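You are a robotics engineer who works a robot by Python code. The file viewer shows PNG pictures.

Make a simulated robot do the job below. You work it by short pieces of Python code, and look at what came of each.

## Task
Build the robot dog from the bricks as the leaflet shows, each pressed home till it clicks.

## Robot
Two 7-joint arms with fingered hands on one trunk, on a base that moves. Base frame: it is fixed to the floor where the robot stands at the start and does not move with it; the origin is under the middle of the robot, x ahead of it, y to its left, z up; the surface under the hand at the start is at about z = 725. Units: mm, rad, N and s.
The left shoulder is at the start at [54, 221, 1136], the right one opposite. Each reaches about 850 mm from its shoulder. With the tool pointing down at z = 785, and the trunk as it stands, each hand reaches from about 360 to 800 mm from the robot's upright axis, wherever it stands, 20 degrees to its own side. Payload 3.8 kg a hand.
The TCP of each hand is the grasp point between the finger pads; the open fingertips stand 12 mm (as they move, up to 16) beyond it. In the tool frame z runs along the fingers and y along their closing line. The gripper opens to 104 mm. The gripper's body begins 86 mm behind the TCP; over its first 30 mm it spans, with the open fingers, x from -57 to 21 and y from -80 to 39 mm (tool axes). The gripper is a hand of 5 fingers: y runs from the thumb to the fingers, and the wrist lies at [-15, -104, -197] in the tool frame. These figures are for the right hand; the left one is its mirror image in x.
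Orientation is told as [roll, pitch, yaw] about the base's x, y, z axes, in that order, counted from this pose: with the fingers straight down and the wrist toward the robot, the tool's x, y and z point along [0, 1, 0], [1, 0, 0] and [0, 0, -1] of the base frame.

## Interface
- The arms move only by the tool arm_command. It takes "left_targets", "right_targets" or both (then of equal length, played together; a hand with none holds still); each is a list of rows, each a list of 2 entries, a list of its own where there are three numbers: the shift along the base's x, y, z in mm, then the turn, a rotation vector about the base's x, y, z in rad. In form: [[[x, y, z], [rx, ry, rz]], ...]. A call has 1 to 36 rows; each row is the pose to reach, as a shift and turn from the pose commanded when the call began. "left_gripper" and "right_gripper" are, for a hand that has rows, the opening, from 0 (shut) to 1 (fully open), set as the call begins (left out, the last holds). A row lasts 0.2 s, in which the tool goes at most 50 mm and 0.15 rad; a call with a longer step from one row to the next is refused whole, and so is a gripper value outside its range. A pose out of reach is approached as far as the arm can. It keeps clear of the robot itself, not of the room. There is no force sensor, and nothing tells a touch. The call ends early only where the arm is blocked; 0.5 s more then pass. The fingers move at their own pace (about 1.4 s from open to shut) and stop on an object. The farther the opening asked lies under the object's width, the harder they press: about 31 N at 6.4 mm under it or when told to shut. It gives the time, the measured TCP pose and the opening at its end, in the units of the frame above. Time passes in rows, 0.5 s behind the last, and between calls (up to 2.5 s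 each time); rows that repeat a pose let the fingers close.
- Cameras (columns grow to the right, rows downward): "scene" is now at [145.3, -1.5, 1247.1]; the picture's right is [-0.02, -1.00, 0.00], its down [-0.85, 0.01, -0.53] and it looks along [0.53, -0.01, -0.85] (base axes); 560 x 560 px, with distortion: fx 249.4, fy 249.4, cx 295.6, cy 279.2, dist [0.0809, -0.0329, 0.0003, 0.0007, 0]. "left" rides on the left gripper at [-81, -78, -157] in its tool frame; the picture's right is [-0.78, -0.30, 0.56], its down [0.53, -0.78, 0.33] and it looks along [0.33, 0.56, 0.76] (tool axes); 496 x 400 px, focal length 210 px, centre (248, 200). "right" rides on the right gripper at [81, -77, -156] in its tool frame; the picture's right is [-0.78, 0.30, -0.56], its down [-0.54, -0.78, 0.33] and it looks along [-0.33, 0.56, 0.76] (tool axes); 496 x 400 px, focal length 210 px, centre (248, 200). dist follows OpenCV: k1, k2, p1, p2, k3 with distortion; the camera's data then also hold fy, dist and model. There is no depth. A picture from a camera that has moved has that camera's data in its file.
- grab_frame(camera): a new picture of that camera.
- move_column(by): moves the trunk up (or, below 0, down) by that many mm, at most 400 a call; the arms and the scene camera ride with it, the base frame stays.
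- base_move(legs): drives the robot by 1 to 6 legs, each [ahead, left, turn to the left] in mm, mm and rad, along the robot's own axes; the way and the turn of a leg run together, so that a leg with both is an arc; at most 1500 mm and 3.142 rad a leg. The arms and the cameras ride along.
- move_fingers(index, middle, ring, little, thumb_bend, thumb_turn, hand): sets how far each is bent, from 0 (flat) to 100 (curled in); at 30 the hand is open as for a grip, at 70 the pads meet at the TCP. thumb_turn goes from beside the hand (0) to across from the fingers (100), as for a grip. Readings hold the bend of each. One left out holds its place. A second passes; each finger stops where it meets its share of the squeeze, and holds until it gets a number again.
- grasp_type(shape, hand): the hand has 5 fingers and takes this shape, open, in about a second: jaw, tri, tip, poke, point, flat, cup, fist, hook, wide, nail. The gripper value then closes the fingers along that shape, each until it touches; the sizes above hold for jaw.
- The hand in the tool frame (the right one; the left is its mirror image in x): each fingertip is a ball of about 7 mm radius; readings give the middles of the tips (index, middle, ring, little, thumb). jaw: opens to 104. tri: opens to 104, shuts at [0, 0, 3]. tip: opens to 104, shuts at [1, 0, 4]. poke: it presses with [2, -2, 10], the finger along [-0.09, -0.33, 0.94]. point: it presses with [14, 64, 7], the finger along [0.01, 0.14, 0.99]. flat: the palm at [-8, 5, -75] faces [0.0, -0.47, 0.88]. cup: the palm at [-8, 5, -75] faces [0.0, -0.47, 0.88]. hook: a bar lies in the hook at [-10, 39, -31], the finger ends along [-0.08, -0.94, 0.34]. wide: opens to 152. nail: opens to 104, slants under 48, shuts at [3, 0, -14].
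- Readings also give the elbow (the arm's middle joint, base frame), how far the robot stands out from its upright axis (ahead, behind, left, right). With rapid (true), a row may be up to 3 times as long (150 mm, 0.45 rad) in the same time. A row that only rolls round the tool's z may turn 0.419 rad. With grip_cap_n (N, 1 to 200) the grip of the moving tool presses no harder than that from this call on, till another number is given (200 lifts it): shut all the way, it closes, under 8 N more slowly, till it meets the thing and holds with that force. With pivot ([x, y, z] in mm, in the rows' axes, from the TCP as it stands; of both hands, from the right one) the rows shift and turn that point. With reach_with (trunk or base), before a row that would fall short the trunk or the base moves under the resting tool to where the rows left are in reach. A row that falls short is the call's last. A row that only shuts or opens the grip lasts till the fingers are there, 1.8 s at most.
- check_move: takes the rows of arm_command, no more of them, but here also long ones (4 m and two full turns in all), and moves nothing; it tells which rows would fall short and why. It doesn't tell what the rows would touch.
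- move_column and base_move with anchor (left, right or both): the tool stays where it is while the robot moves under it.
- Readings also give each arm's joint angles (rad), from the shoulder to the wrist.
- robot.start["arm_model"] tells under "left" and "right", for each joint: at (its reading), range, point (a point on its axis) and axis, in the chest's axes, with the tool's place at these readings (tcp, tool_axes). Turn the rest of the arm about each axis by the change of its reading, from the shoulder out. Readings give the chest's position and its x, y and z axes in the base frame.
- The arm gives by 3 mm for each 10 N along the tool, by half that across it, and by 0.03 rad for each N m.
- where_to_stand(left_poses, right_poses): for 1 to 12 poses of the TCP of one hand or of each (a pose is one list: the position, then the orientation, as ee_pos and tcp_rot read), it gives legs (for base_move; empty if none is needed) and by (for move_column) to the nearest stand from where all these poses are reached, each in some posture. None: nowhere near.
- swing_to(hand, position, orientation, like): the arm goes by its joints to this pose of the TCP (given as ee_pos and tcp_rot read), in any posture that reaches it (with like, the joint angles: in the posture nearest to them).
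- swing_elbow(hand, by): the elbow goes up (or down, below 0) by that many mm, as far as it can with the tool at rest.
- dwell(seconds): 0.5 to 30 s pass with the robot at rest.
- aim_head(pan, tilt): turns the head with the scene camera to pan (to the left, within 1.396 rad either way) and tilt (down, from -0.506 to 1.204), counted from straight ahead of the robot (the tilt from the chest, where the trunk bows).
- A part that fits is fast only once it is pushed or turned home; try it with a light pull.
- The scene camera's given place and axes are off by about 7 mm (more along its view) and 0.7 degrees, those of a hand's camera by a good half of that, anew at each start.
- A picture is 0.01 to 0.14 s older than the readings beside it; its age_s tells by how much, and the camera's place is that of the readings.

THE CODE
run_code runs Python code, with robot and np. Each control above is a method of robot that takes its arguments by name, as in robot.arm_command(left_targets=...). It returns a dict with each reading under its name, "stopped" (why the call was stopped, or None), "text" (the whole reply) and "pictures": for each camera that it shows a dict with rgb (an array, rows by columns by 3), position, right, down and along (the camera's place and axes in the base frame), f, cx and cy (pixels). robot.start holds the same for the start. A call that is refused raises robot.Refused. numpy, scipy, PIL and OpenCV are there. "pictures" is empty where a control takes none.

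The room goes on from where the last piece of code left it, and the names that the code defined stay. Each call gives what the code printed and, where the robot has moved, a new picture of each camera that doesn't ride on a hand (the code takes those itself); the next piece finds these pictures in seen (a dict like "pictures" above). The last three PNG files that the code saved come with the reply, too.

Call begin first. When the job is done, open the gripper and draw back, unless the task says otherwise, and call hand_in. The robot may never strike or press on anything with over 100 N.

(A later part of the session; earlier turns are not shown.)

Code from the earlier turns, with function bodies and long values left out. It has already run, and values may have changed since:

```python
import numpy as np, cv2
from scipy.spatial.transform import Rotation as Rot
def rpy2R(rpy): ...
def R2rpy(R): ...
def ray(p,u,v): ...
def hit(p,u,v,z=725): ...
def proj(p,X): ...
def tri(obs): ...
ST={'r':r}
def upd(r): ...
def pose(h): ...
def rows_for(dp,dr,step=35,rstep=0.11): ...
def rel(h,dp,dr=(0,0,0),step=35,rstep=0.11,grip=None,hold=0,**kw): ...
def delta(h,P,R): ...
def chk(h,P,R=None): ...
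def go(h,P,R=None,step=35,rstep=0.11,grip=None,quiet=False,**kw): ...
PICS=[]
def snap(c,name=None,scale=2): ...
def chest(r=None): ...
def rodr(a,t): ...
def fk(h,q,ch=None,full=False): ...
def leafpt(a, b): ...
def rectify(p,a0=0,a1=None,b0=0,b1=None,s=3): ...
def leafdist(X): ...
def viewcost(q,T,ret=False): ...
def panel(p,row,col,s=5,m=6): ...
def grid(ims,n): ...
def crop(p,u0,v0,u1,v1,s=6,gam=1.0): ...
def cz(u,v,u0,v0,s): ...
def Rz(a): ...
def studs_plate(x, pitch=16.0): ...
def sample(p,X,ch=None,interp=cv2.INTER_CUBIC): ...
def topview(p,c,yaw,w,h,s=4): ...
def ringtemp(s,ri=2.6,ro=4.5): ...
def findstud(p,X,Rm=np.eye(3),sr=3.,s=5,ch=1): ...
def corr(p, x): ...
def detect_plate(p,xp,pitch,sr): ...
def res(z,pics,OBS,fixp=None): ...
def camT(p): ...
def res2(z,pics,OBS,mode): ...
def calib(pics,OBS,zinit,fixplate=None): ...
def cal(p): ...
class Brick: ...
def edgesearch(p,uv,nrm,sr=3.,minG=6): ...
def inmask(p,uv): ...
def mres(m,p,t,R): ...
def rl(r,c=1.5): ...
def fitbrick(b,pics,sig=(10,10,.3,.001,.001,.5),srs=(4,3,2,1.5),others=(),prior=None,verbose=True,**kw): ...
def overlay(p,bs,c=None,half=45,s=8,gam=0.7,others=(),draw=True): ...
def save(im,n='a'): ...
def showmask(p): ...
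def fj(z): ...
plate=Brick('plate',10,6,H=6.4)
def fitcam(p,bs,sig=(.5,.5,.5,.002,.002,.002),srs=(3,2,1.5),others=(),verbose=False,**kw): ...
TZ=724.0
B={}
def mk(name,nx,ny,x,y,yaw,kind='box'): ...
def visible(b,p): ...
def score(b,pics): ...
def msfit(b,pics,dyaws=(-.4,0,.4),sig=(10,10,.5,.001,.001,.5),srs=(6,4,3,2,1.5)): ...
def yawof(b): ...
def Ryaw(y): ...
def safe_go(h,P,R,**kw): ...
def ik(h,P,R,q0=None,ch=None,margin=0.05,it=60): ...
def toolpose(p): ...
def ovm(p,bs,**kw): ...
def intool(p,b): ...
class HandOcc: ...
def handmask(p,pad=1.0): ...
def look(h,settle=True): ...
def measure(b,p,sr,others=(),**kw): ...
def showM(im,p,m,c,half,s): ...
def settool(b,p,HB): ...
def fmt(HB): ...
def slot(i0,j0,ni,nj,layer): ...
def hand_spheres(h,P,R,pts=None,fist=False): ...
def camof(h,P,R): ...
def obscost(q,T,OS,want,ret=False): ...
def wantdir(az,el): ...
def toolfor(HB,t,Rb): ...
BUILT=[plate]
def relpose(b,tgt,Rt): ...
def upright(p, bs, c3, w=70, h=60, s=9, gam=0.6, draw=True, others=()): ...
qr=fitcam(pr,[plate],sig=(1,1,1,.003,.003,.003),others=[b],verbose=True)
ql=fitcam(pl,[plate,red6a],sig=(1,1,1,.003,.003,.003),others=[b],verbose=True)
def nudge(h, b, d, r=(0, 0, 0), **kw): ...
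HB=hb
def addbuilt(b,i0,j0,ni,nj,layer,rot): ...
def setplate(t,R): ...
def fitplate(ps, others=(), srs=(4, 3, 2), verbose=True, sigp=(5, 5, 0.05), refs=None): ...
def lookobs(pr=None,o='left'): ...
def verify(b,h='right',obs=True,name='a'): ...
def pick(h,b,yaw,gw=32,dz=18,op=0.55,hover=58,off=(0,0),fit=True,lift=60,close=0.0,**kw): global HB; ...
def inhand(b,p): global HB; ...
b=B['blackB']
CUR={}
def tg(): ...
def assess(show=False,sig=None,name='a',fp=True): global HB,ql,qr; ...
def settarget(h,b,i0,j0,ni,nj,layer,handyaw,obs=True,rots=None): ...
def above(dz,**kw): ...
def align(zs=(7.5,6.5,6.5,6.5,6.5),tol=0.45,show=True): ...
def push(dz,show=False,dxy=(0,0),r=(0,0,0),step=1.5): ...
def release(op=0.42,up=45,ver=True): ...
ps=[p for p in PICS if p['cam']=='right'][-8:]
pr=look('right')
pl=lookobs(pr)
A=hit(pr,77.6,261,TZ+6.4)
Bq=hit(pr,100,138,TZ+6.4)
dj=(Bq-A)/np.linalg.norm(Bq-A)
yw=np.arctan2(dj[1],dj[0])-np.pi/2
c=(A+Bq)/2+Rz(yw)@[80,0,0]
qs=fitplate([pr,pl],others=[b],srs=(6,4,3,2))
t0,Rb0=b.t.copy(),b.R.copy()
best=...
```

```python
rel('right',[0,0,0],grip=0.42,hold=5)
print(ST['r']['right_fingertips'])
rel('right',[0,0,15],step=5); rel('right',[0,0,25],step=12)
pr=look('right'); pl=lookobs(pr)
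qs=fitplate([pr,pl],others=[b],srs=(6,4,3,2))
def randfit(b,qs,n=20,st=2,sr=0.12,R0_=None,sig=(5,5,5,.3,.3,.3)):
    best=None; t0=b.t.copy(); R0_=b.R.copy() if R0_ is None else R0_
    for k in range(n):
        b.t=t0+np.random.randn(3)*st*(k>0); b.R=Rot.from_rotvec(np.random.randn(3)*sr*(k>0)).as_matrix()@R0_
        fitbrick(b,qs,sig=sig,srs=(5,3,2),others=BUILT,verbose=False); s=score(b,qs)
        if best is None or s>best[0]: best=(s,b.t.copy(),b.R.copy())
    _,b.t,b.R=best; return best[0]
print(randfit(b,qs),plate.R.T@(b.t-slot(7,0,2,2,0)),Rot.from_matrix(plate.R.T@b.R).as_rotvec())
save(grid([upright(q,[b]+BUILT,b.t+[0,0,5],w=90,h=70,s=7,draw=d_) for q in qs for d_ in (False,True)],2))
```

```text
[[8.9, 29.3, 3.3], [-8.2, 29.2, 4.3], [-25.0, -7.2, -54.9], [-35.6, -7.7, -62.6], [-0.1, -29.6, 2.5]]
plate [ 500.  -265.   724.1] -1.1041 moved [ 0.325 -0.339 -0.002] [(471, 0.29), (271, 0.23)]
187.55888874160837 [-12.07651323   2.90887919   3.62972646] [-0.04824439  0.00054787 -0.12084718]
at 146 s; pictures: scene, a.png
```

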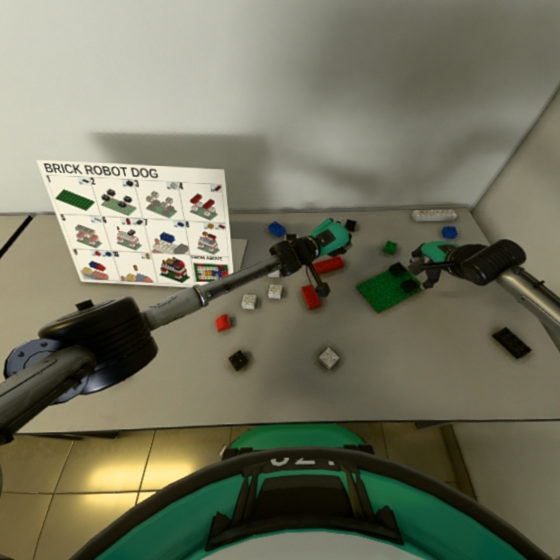

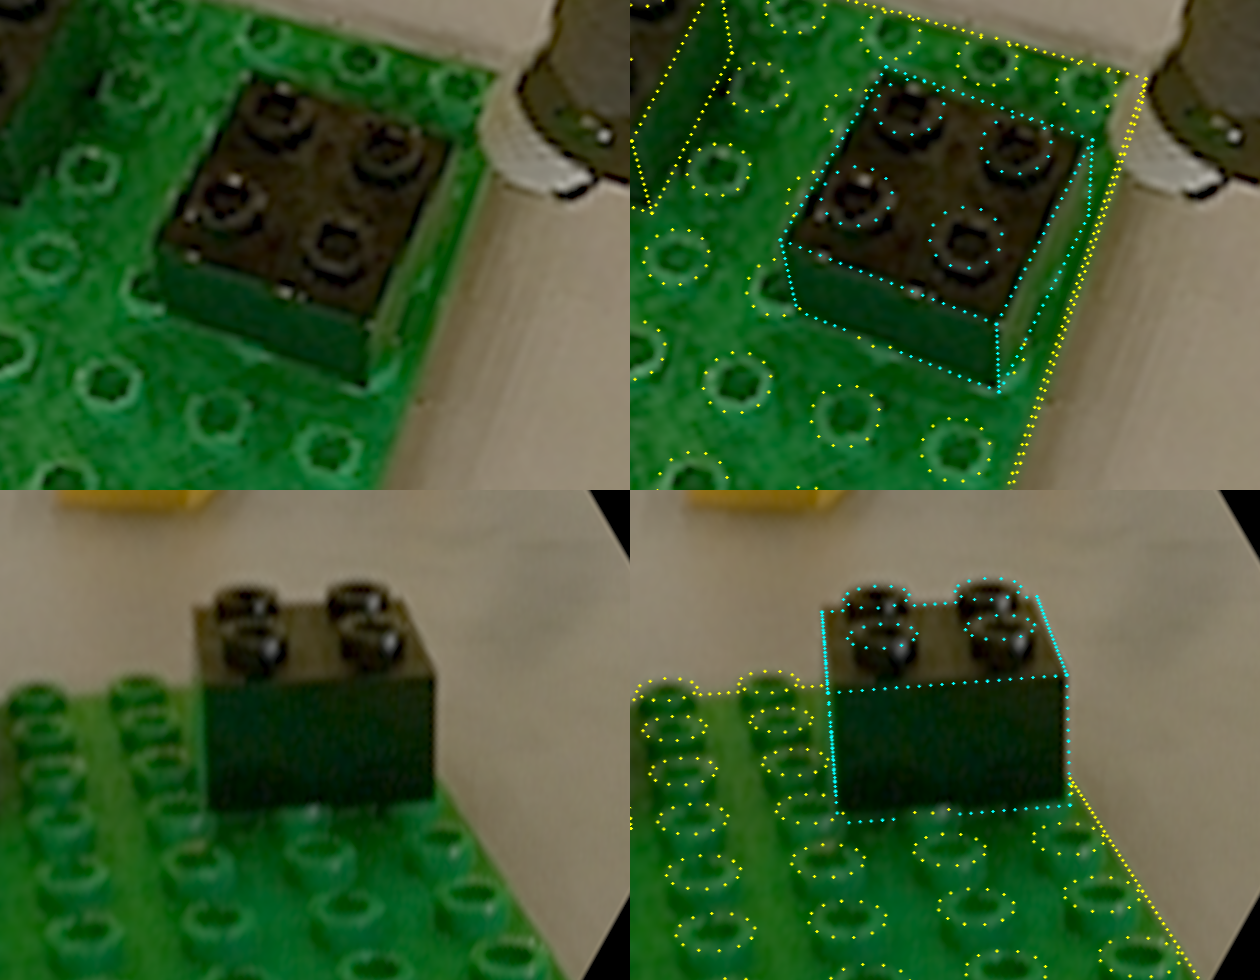

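```python
def pick(h,b,yaw,dz=18,op=0.55,hover=58,off=(0,0),lift=60,cap=12,zb=None,close=0.0,pre=14,tilt=None):
    global HB
    zb=TZ if zb is None else zb
    def target(yaw):
        if b.kind!='round':
            k=np.round((yaw-yawof(b))/(np.pi/2)); yaw=yawof(b)+k*np.pi/2
        R=Ryaw(yaw)
        o=R@np.array([off[0],off[1],0.])
        if tilt is not None: R=R@Rot.from_rotvec(tilt).as_matrix()
        return np.r_[b.t[:2],zb]+o,R
    def refit(p,s=3,srs=(3,2,1.5)):
        b.t[2]=zb; b.R=Rz(yawof(b)); fitbrick(b,[p],sig=(s,s,.2,.001,.001,.2 if b.kind!='round' else .001),srs=srs,others=BUILT,verbose=False)
    P,R=target(yaw)
    safe_go(h,P+[0,0,hover],R,grip=op,quiet=True)
    t0=b.t.copy()
    p=look(h); refit(p,5,(5,3,2,1.5)); print('hover fit',b.t.round(1),round(yawof(b),3),b.q)
    im0=ovm(p,[b],half=55,s=5)
    if b.q[1]>0.4 or np.linalg.norm(b.t-t0)>6: save(im0); raise RuntimeError('poor fit')
    P,R=target(yaw)
    safe_go(h,P+[0,0,dz+pre],R,step=15,quiet=True)
    p=look(h); refit(p)
    P,R=target(yaw); Pc,Rc=toolpose(p)
    rel(h,P+[0,0,dz]-Pc,Rot.from_matrix(R@Rc.T).as_rotvec(),step=7)
    p=look(h); refit(p); P,R=target(yaw); Pc,Rc=toolpose(p); e=P+[0,0,dz]-Pc
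    if np.linalg.norm(e)>1.2:
        rel(h,e*0.8); p=look(h); refit(p)
    HB=intool(p,b); print('before',fmt(HB))
    im1=ovm(p,[b],half=55,s=5)
    r=rel(h,[0,0,0],grip=close,hold=6,grip_cap_n=cap); print('closed',r[h+'_width'],np.array(r[h+'_fingertips'])[[0,1,4]].tolist())
    rel(h,[0,0,16],step=8)
    if lift>16: rel(h,[0,0,lift-16],step=20)
    p=look(h); settool(b,p,HB); inhand(b,p)
    save(grid([im0,im1,ovm(p,[b],half=55,s=5,draw=False),ovm(p,[b],half=55,s=5)],2))
pick('right',b,0.35,zb=b.t[2],op=0.45,lift=30)
for k in range(3):
    rel('right',[(-1)**k*4,0,0]); p=look('right'); settool(b,p,HB); inhand(b,p); print(np.array(ST['r']['right_fingertips'])[[0,1,4]].tolist())
```

```text
hover fit [ 490.7 -308.5  734.1] -1.191 (96, np.float64(0.22045205786428085))
right at [491.6, -308.0, 763.3] [-0.001, 0.009, 0.385] err [-0.9 -0.5  2.9] [ 0.004 -0.008 -0.005] w 46.5
before ('t', [-0.58, 0.32, 17.74], 'rpy', [-0.006, -0.008, -1.579])
closed 26.8 [[8.6, 19.3, 3.9], [-9.0, 18.7, 4.1], [-0.3, -23.2, 3.4]]
held ('t', [-0.88, -0.4, 17.82], 'rpy', [-0.02, -0.015, -1.561]) (91, np.float64(0.2411207476688162)) 26.8
held ('t', [-1.01, -0.28, 17.93], 'rpy', [-0.018, -0.017, -1.562]) (89, np.float64(0.21657071052320023)) 26.8
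[[8.6, 19.3, 3.9], [-9.0, 18.7, 4.1], [-0.3, -23.2, 3.4]]
held ('t', [-1.0, -0.3, 18.0], 'rpy', [-0.021, -0.018, -1.561]) (90, np.float64(0.22252211559292295)) 26.8
[[8.6, 19.3, 3.9], [-9.0, 18.7, 4.1], [-0.3, -23.2, 3.4]]
held ('t', [-1.1, -0.15, 18.1], 'rpy', [-0.016, -0.018, -1.56]) (90, np.float64(0.21865214205820788)) 26.8
[[8.6, 19.3, 3.9], [-9.0, 18.7, 4.1], [-0.3, -23.2, 3.4]]
at 158 s; pictures: scene, a.png
```

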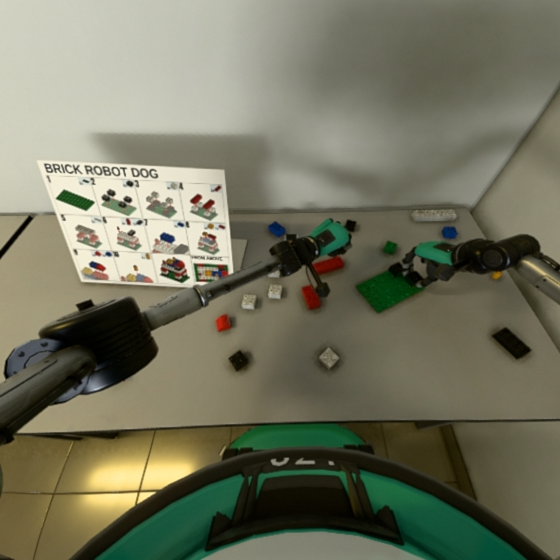

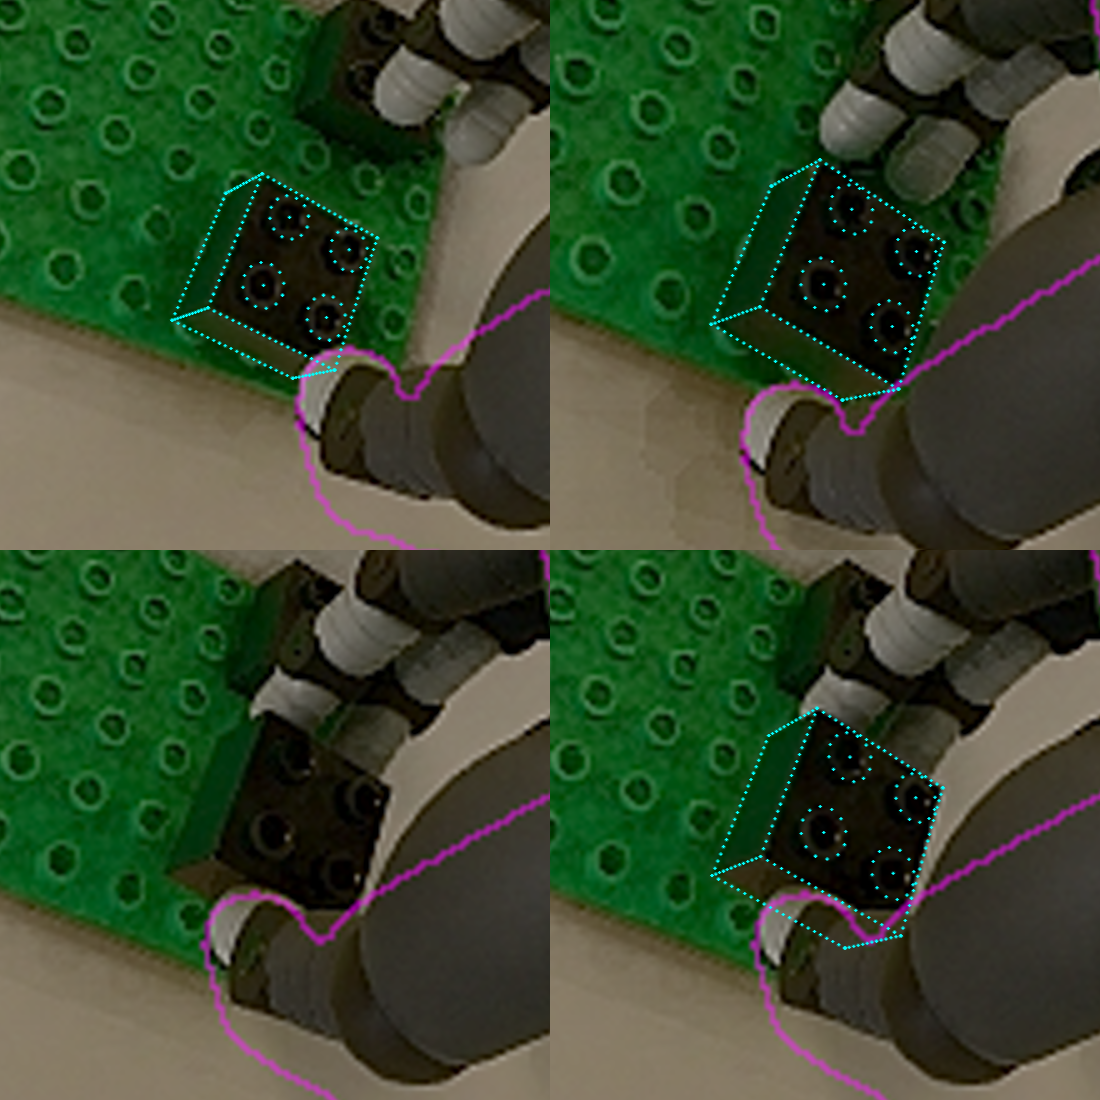

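```python
def sane(d,r,hb0,w0):
    b,h=CUR['b'],CUR['h']
    bad=[]
    if b.q[1]>0.42: bad.append('brick fit')
    if qr['q'][1]>0.42: bad.append('plate fit')
    if np.linalg.norm(HB[0]-hb0[0])>2.5: bad.append('moved in hand')
    if abs(ST['r'][h+'_width']-w0)>1.5: bad.append('width')
    if np.hypot(*d[:2])>4.5: bad.append('far')
    if bad: showcur(); raise RuntimeError(str(bad))
def showcur(name='a'):
    b=CUR['b']; w=max(70,max(b.nx,b.ny)*16+30)
    save(grid([upright(q,[b]+BUILT,b.t+[0,0,5],w=w,h=w*6/7,s=630/w,draw=d_) for q in ([qr,ql] if CUR['obs'] else [qr]) for d_ in (False,True)],2),name)
def align(zs=(9,7,6.5,6.5,6.5),tol=0.5,show=True):
    b,h=CUR['b'],CUR['h']; L=max(b.nx,b.ny)*8
    hb0=HB; w0=ST['r'][h+'_width']
    d,r=assess(); sane(d,r,hb0,w0); hb0=HB
    for n,z in enumerate(zs):
        if n>1 and np.hypot(*d[:2])<tol and abs(r[2])*L<0.45 and abs(r[:2]).max()*L<0.6 and abs(d[2]-z)<1.5: break
        g=1 if n==0 else 0.7
        nudge(h,b,[-g*d[0],-g*d[1],z-d[2]],-r*np.array([.6,.6,g]))
        d,r=assess(); sane(d,r,hb0,w0)
    CUR['d']=d; CUR['r']=r; CUR['z0']=toolpose(qr)[0][2]; CUR['cmd']=0.
    if show: showcur()
settarget('right',b,7,0,2,2,0,0.47)
above(25); above(15,step=12)
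align()
```

```text
seat tool pose [ 492.6 -321.6  748.6] [ 0.018 -0.016  0.456]
off [-0.86 -2.28 17.37] rot [-0.016  0.021  0.005] | hand [-0.6 -0.8 17.1] | q 157 0.27 [(329, 0.17), (296, 0.19)] | z 764.7 765.0 w 26.4 pl [ 499.7 -264.8] -1.103
off [ 0.79 -0.06  9.04] rot [-0.007  0.011  0.007] | hand [-0.7 -0.7 17.4] | q 144 0.25 [(341, 0.18), (285, 0.2)] | z 757.1 757.0 w 26.4 pl [ 500.  -265.3] -1.101
off [-0.06 -0.27  6.63] rot [-0.006 -0.001 -0.004] | hand [-0.8 -0.7 17.5] | q 145 0.22 [(334, 0.17), (285, 0.2)] | z 754.4 754.7 w 26.4 pl [ 500.2 -265.2] -1.101
at 162 s; pictures: scene, a.png
```

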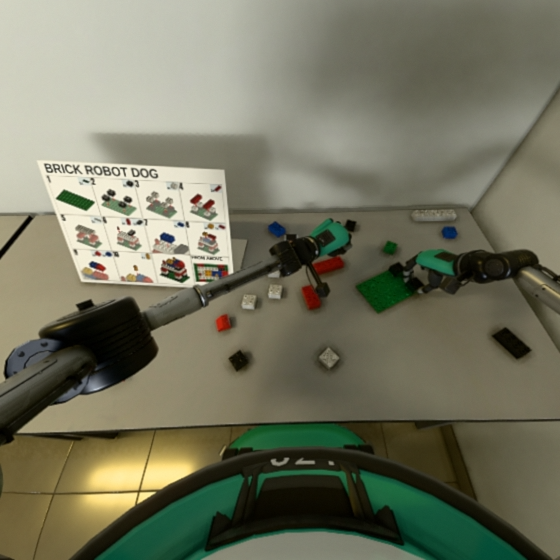

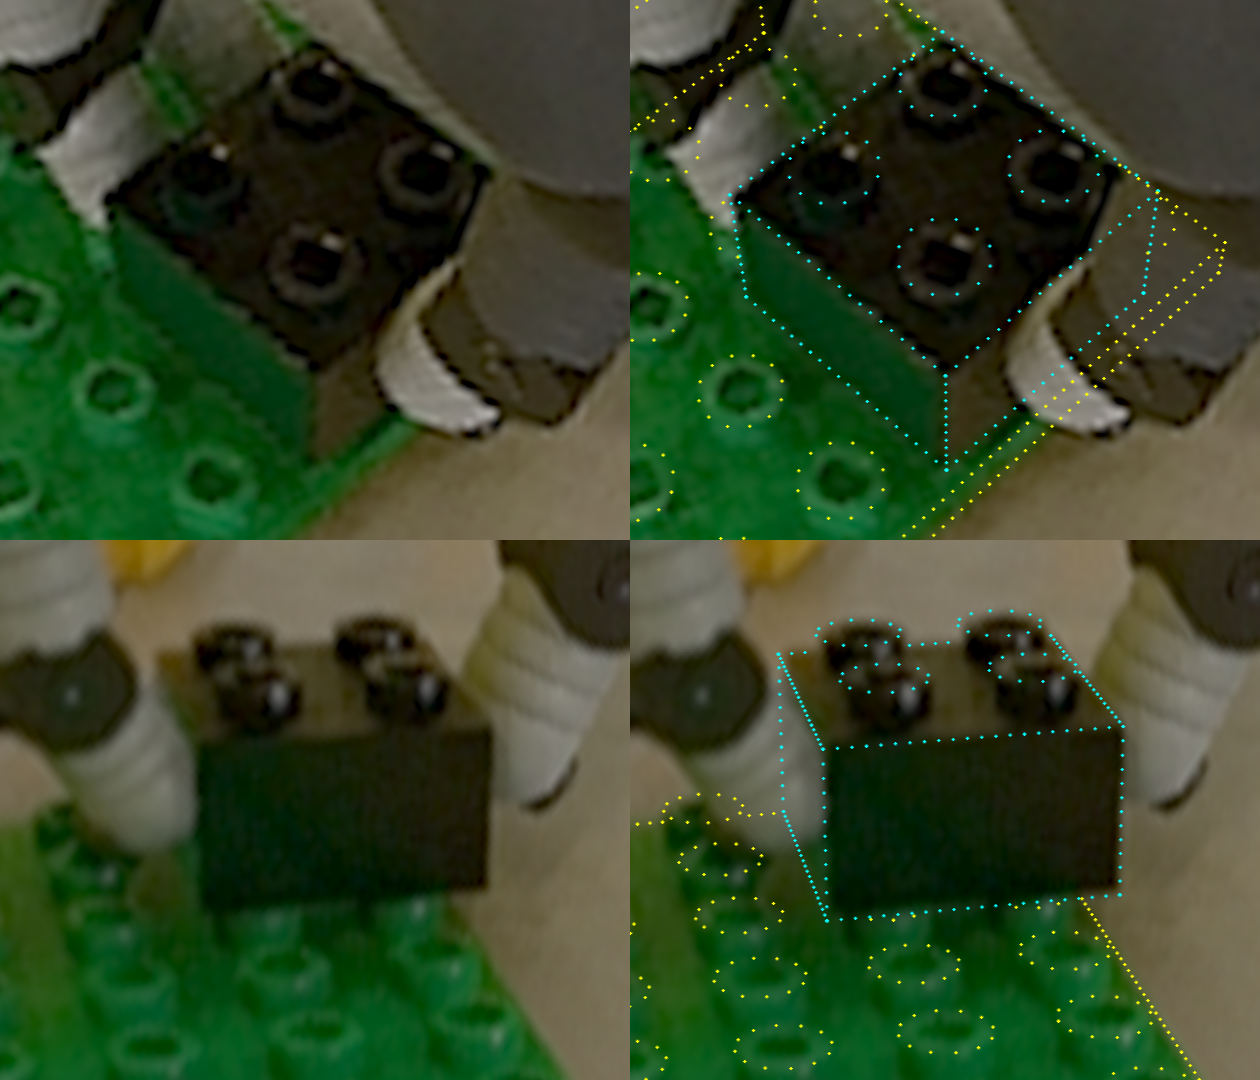

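```python
push(4); push(2.5); push(2.5); push(2.5,show=True)
```

```text
off [ 1.19 -0.07  3.57] rot [-0.012 -0.008  0.002] | hand [-1.2 -0.9 17.6] | q 148 0.22 [(346, 0.17), (284, 0.2)] | z 749.7 751.8 w 26.4 pl [ 499.5 -265.3] -1.106
   force ~ 3.6 N
off [ 1.3  -0.07  2.67] rot [-0.014 -0.011 -0.005] | hand [-1.3 -1.2 17.3] | q 137 0.24 [(335, 0.17), (275, 0.21)] | z 749.7 750.5 w 27.3 pl [ 500.2 -264.9] -1.106
   force ~ 7.7 N
off [ 1.37 -0.05  2.49] rot [-0.005 -0.019 -0.009] | hand [-1.4 -1.3 16.8] | q 142 0.26 [(336, 0.18), (279, 0.23)] | z 748.3 749.9 w 27.3 pl [ 500.4 -264.8] -1.106
   force ~ 14.0 N
off [1.19 0.03 1.88] rot [ 0.01  -0.027 -0.013] | hand [-1.3 -1.2 16.6] | q 133 0.24 [(335, 0.15), (282, 0.22)] | z 748.4 749.1 w 27.4 pl [ 500.6 -264.4] -1.106
   force ~ 19.6 N
at 167 s; pictures: scene, a.png
```

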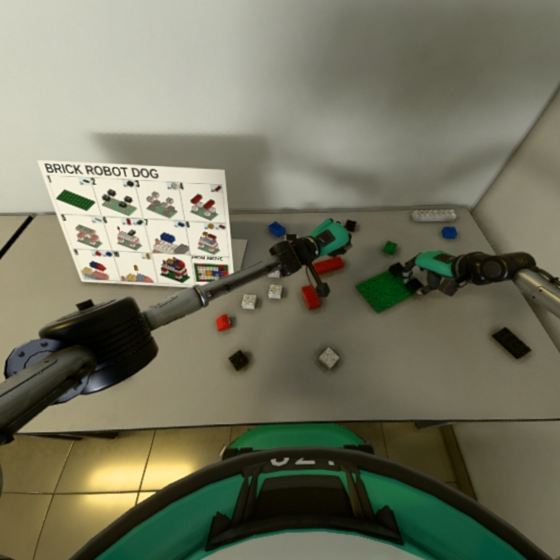

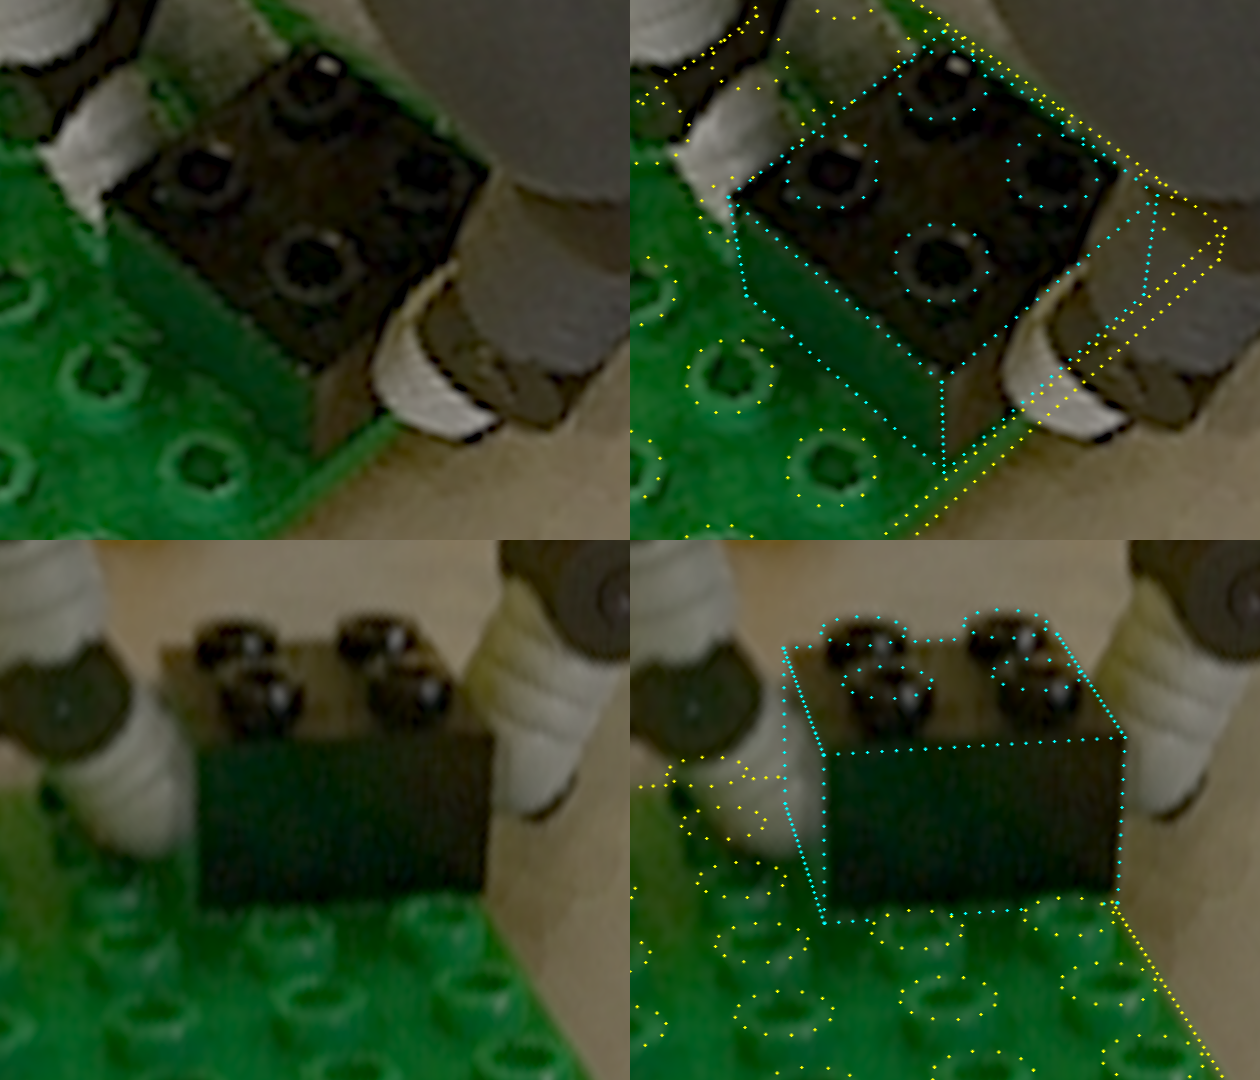

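```python
rel('right',[0,0,0],grip=0.0,grip_cap_n=22,hold=2)
push(2.5); push(2.5); push(2.5,show=True); print(np.array(ST['r']['right_fingertips'])[[0,1,4]].tolist())
```

```text
off [0.91 0.19 0.52] rot [ 0.007 -0.031 -0.004] | hand [-1.5 -1.3 16.4] | q 138 0.25 [(333, 0.18), (286, 0.21)] | z 746.2 747.5 w 24.8 pl [ 499.8 -265.7] -1.106
   force ~ 22.7 N
off [0.86 0.18 0.51] rot [ 0.014 -0.027 -0.008] | hand [-1.6 -1.4 16.2] | q 138 0.21 [(328, 0.17), (290, 0.22)] | z 746.0 747.3 w 25.1 pl [ 499.3 -265.4] -1.107
   force ~ 30.5 N
off [0.99 0.17 0.37] rot [ 0.014 -0.018 -0.005] | hand [-1.7 -1.9 16.1] | q 130 0.21 [(333, 0.16), (292, 0.21)] | z 745.7 747.1 w 25.2 pl [ 499.2 -264.9] -1.106
   force ~ 38.1 N
[[7.3, 17.0, 2.3], [-8.4, 18.8, 2.7], [-0.3, -23.2, 3.4]]
at 171 s; pictures: scene, a.png
```

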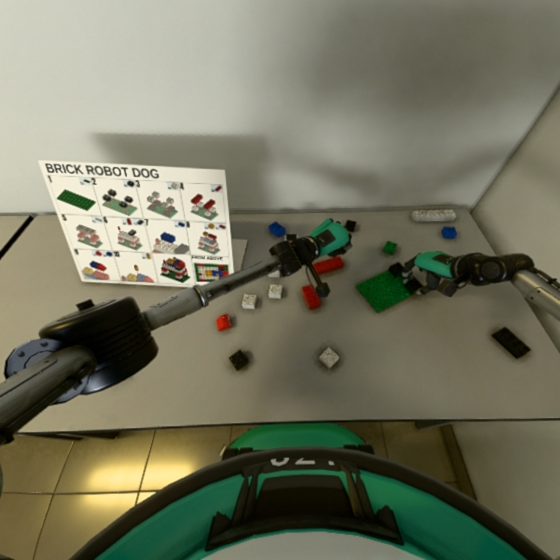

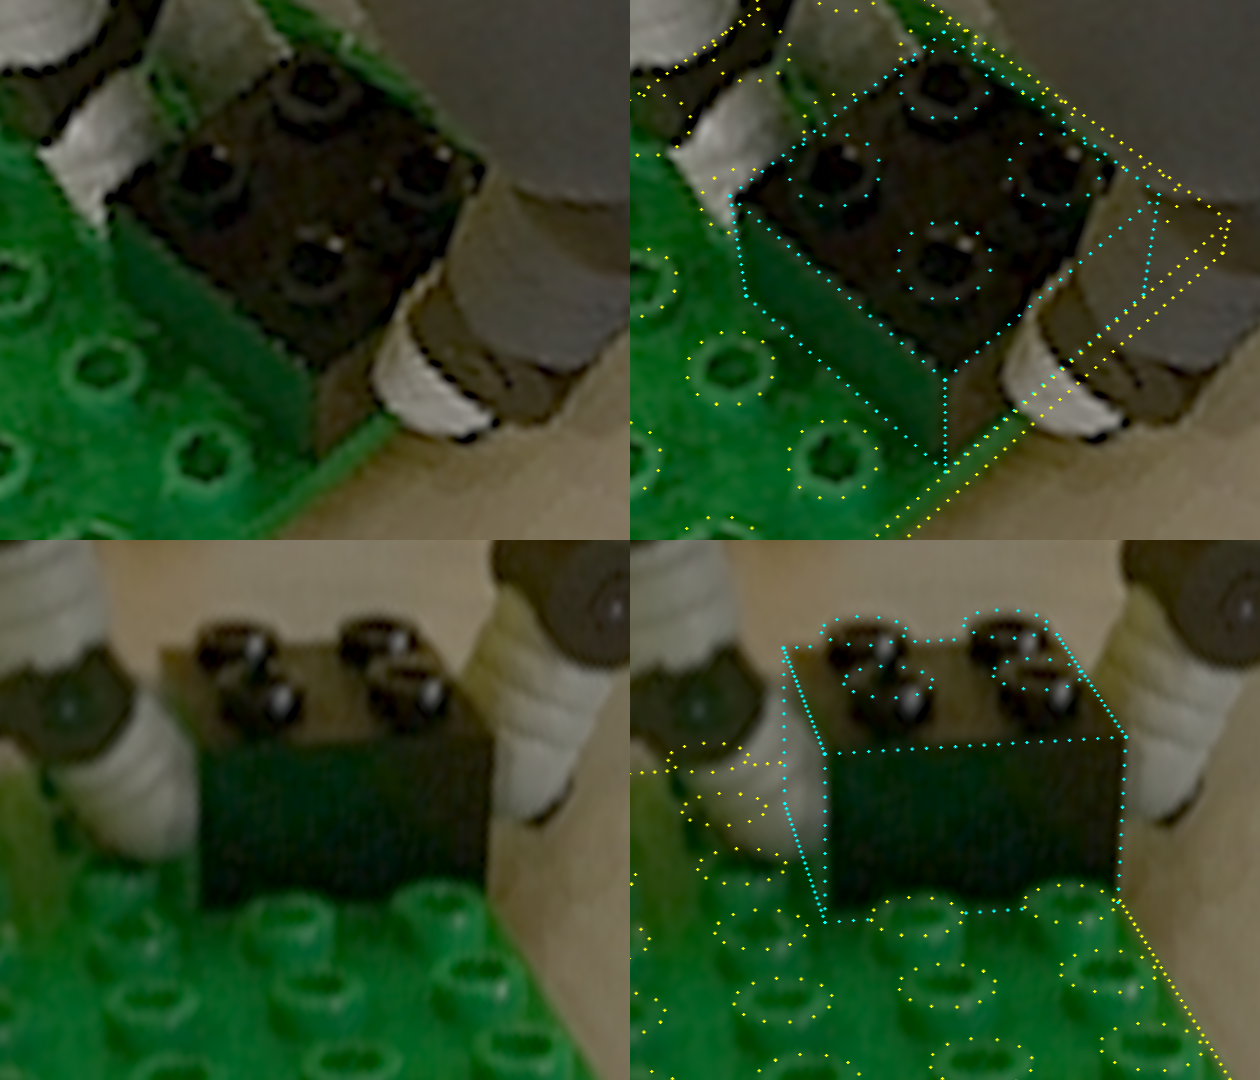

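```python
qs=release()
```

```text
plate [ 499.4 -266.3  724.1] -1.1068 moved [ 0.279 -1.322 -0.001] [(419, 0.18), (278, 0.23)]
blackB seat off [0.63 0.09 0.42] [ 0.02   0.004 -0.007] (165, np.float64(0.24622474524859853))
at 176 s; pictures: scene, a.png
```

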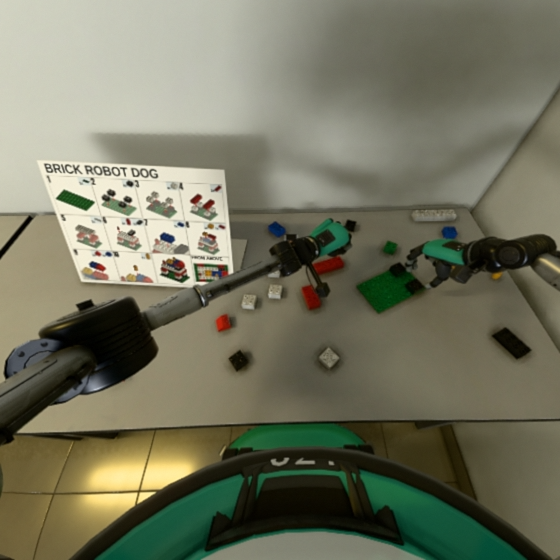

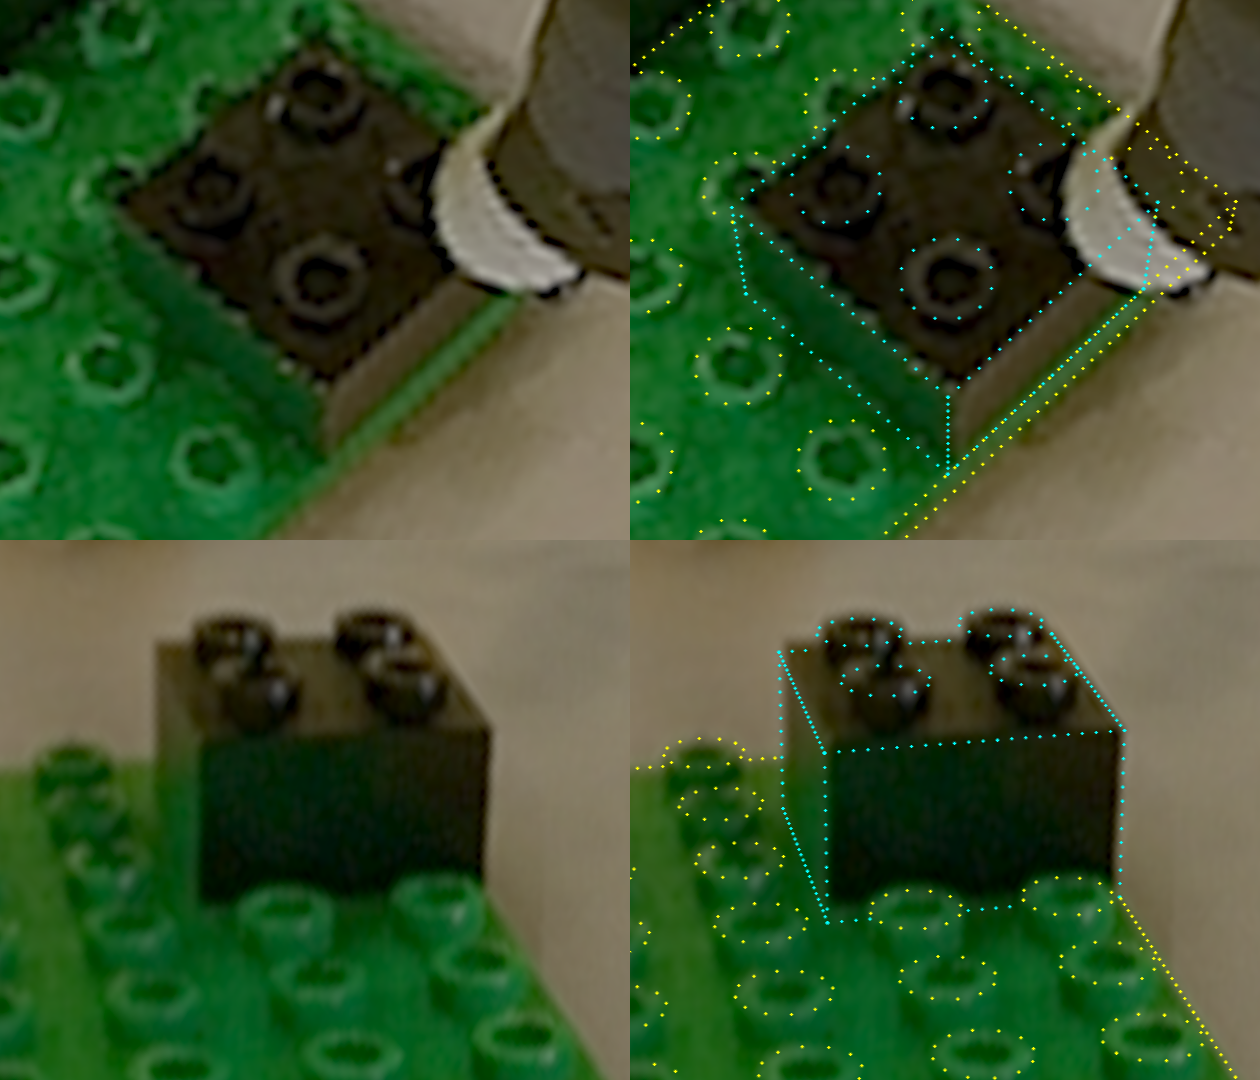

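```python
VS=[]
for P,e in [([500,-400,790],[0,0,0.3]),([470,-370,790],[0,-0.45,0.0]),([560,-380,790],[0,-0.3,0.9])]:
    safe_go('right',P,rpy2R(e),quiet=True); VS.append(look('right'))
VS.append(lookobs(VS[-1]))
qs=fitplate(VS,refs=[plate])
for n in('blackA','blackB'):
    o=B[n]; t_,R_=o.t.copy(),o.R.copy(); fitbrick(o,qs,sig=(1,1,2,.03,.03,.03),srs=(3,2,1.5),others=BUILT,verbose=False); print(n,*[v.round(3) for v in relpose(o,t_,R_)],o.q); o.t,o.R=t_,R_
c=(B['blackA'].t+B['blackB'].t)/2+[0,0,8]
save(grid([upright(q,[B['blackA'],B['blackB'],plate],c,w=120,h=70,s=6,draw=True) for q in qs],2))
```

```text
plate [ 499.9 -266.   724.1] -1.1054 moved [0.472 0.272 0.001] [(381, 0.19), (331, 0.19), (391, 0.18), (202, 0.18)]
blackA [ 0.338  0.136 -0.195] [-0.007 -0.001 -0.003] (319, np.float64(0.2873792784433519))
blackB [0.153 0.243 0.54 ] [ 0.036 -0.008 -0.009] (370, np.float64(0.2730960134009403))
at 183 s; pictures: scene, a.png
```

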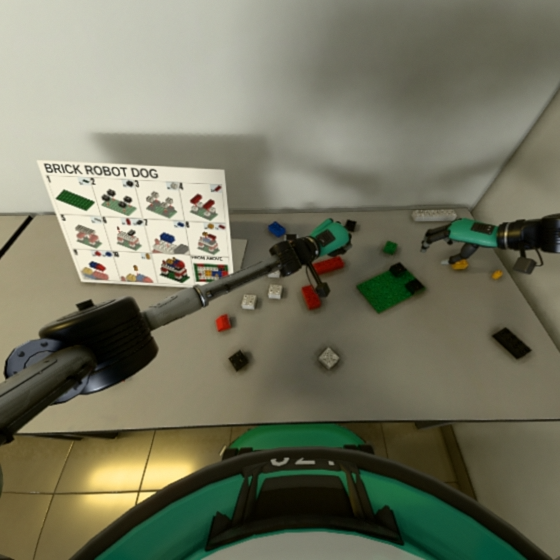

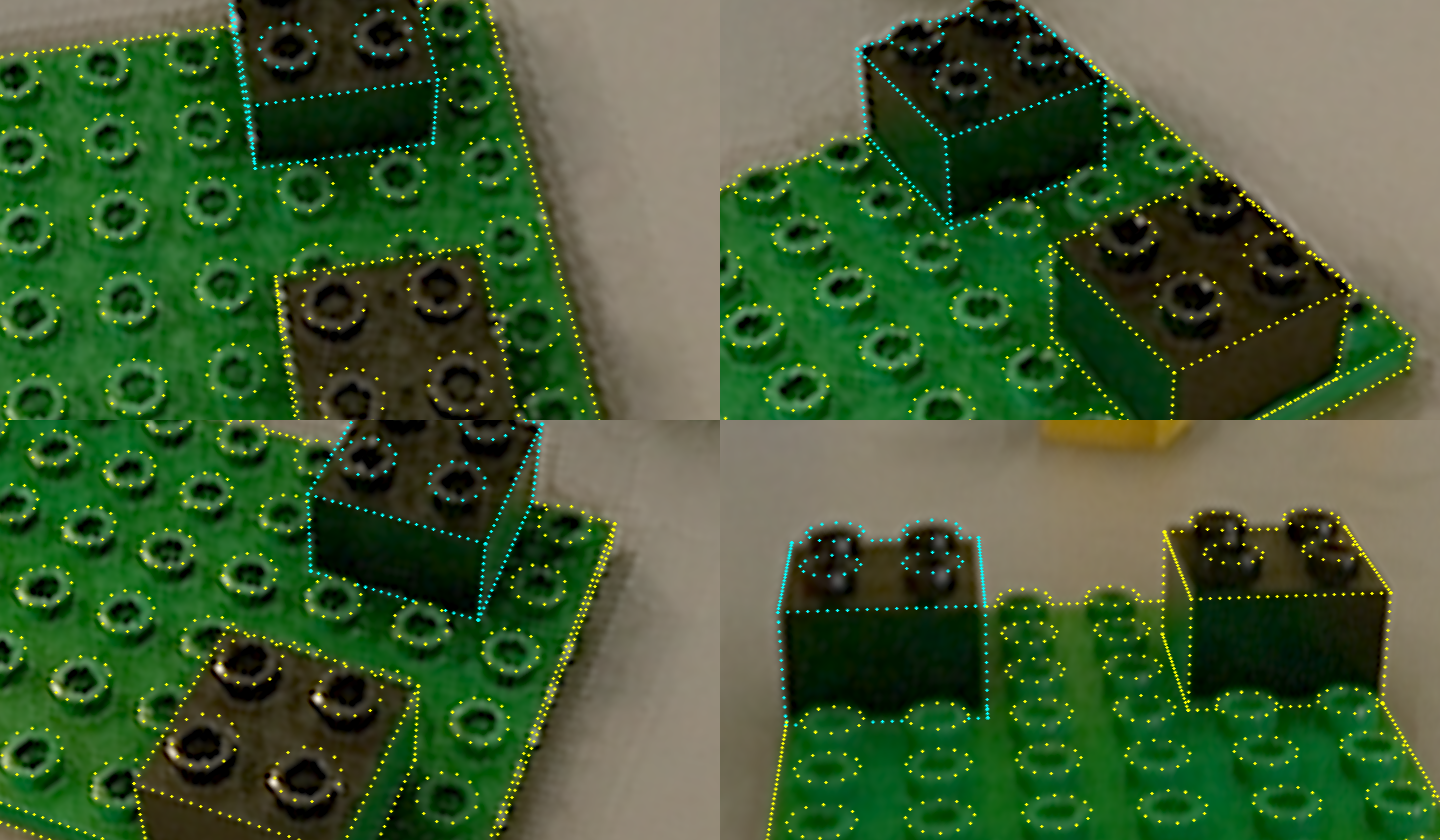

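```python
safe_go('right',[500,-330,830],Ryaw(0.45),quiet=True)
r=upd(robot.grasp_type(shape='poke',hand='right')); print(r['right_fingertips'],r['right_width'],r['right_bend'])
b=B['blackB']
def poke_pose(h,X,yaw,tiltx=0.0):
    # X: point where the lowest point of the fingertip ball should be
    R=Ryaw(yaw)@Rot.from_rotvec([tiltx,0,0]).as_matrix(); tip=np.array(ST['r'][h+'_fingertips'][0])
    return X+[0,0,7]-R@tip,R
top=b.W(np.array([0,0,19.2]))
P,R=poke_pose('right',top+[0,0,12],0.45)
safe_go('right',P+[0,0,20],R); safe_go('right',P,R,step=8)
pr=look('right'); pl=lookobs(pr)
save(np.hstack([upright(q,[b],top+[0,0,20],w=110,h=110,s=6,draw=True) for q in (pr,pl)]))
```

```text
[[2.2, 4.2, 4.7], [-9.7, -3.2, -41.9], [-25.3, -6.5, -50.4], [-38.0, -8.6, -57.0], [12.7, 1.5, -36.7]] 0.0 [68.0, 90.0, 92.0, 93.0, 100.0, 90.0]
right at [492.4, -327.0, 793.2] [-0.004, -0.004, 0.453] err [-2.4 -0.1  0.2] [ 0.002  0.005 -0.003] w 0.0
right at [488.8, -327.1, 771.8] [0.009, 0.0, 0.454] err [1.2 0.  1.6] [-0.008 -0.004 -0.004] w 0.0
at 191 s; pictures: scene, a.png
```

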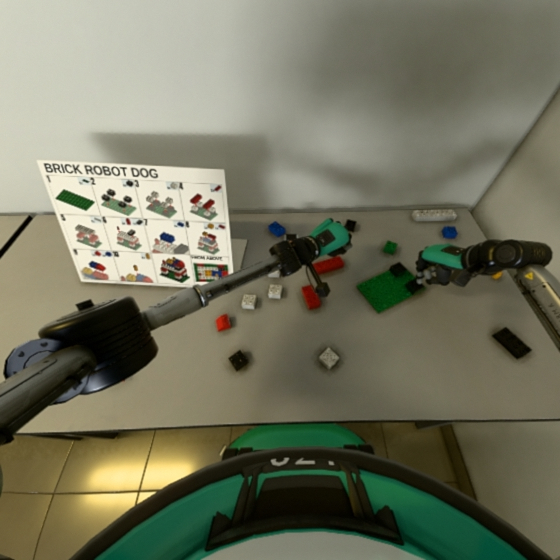

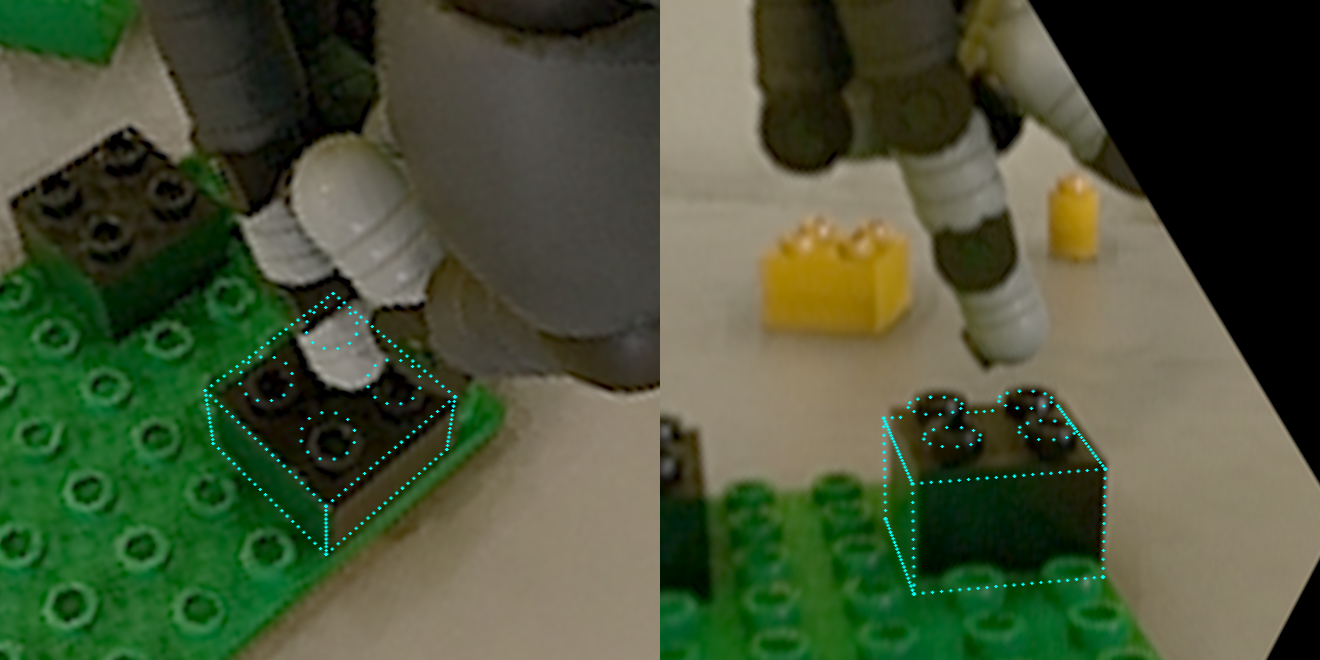

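```python
def poke_pose(h,X,yaw):
    sx=1 if h=='right' else -1
    a=np.array([-0.08*sx,-0.29,0.95]); a/=np.linalg.norm(a)
    v=np.cross(a,[0,0,1.]); R=Ryaw(yaw)@Rot.from_rotvec(v/np.linalg.norm(v)*np.arccos(a[2])).as_matrix()
    tip=np.array([2.2*sx,4.2,4.7]); return X+[0,0,7]-R@tip,R
P,R=poke_pose('right',top+[0,0,9]+plate.R@[0,1,0],0.45); print(R@np.array([-0.08,-0.29,0.95]))
safe_go('right',P+[0,0,6],R,step=8); safe_go('right',P,R,step=8)
def seat(b,qs):
    t_,R_=b.t.copy(),b.R.copy(); fitbrick(b,qs,sig=(1,1,2,.03,.03,.03),srs=(3,2,1.5),others=BUILT,verbose=False); d,r=relpose(b,t_,R_); b.t,b.R=t_,R_; return d.round(2),r.round(3)
ims=[]; z0=pose('right')[0][2]; cmd=0
for dz in (0,9,3,3,3,3):
    if dz: rel('right',[0,0,-dz],step=2); cmd+=dz
    pr=look('right'); pl=lookobs(); q=fitplate([pl],verbose=False,refs=[plate,B['blackA']])[0]
    P,R=toolpose(pr); tip=P+R@np.array(ST['r']['right_fingertips'][0])
    print(cmd,'F',round((cmd-(z0-P[2]))/.3),'tip',(plate.R.T@(tip-top)).round(1),ST['r']['right_fingertips'][0],seat(b,[q]))
    ims.append(upright(q,[b],top+[0,0,3],w=60,h=66,s=8))
save(grid(ims,3))
```

```text
[ 0.          0.         -0.99649385]
right at [489.1, -328.0, 775.7] [0.08, -0.294, 0.433] err [ 0.9  0.6 -0.9] [0.004 0.    0.006] w 0.0
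right at [490.6, -326.5, 768.2] [0.084, -0.295, 0.439] err [-0.6 -0.9  0.6] [ 0.    -0.    -0.001] w 0.0
0 F 7 tip [ 0.4 -2.  17.5] [2.0, 0.6, 3.5] (array([ 1.29, -0.07,  0.32]), array([ 0.023,  0.01 , -0.011]))
9 F 10 tip [ 0.2 -1.2  9.4] [2.0, 0.6, 3.5] (array([1.03, 0.  , 0.23]), array([ 0.003,  0.02 , -0.01 ]))
12 F 23 tip [ 0.7 -1.9 10.7] [1.8, 0.0, 3.0] (array([ 0.99,  0.04, -0.05]), array([-0.006,  0.025, -0.012]))
15 F 32 tip [ 0.6 -1.5 10.5] [1.8, 0.0, 3.0] (array([ 1.2 , -0.08, -0.22]), array([-0.004,  0.019, -0.01 ]))
18 F 37 tip [ 1.3 -1.8  8.8] [1.7, -0.9, 2.7] (array([ 1.11, -0.03, -0.22]), array([-0.001,  0.019, -0.008]))
21 F 48 tip [ 0.4 -3.2  8.9] [1.9, -0.4, 3.0] (array([ 1.1 , -0.09, -0.27]), array([-0.008,  0.018, -0.01 ]))
at 199 s; pictures: scene, a.png
```

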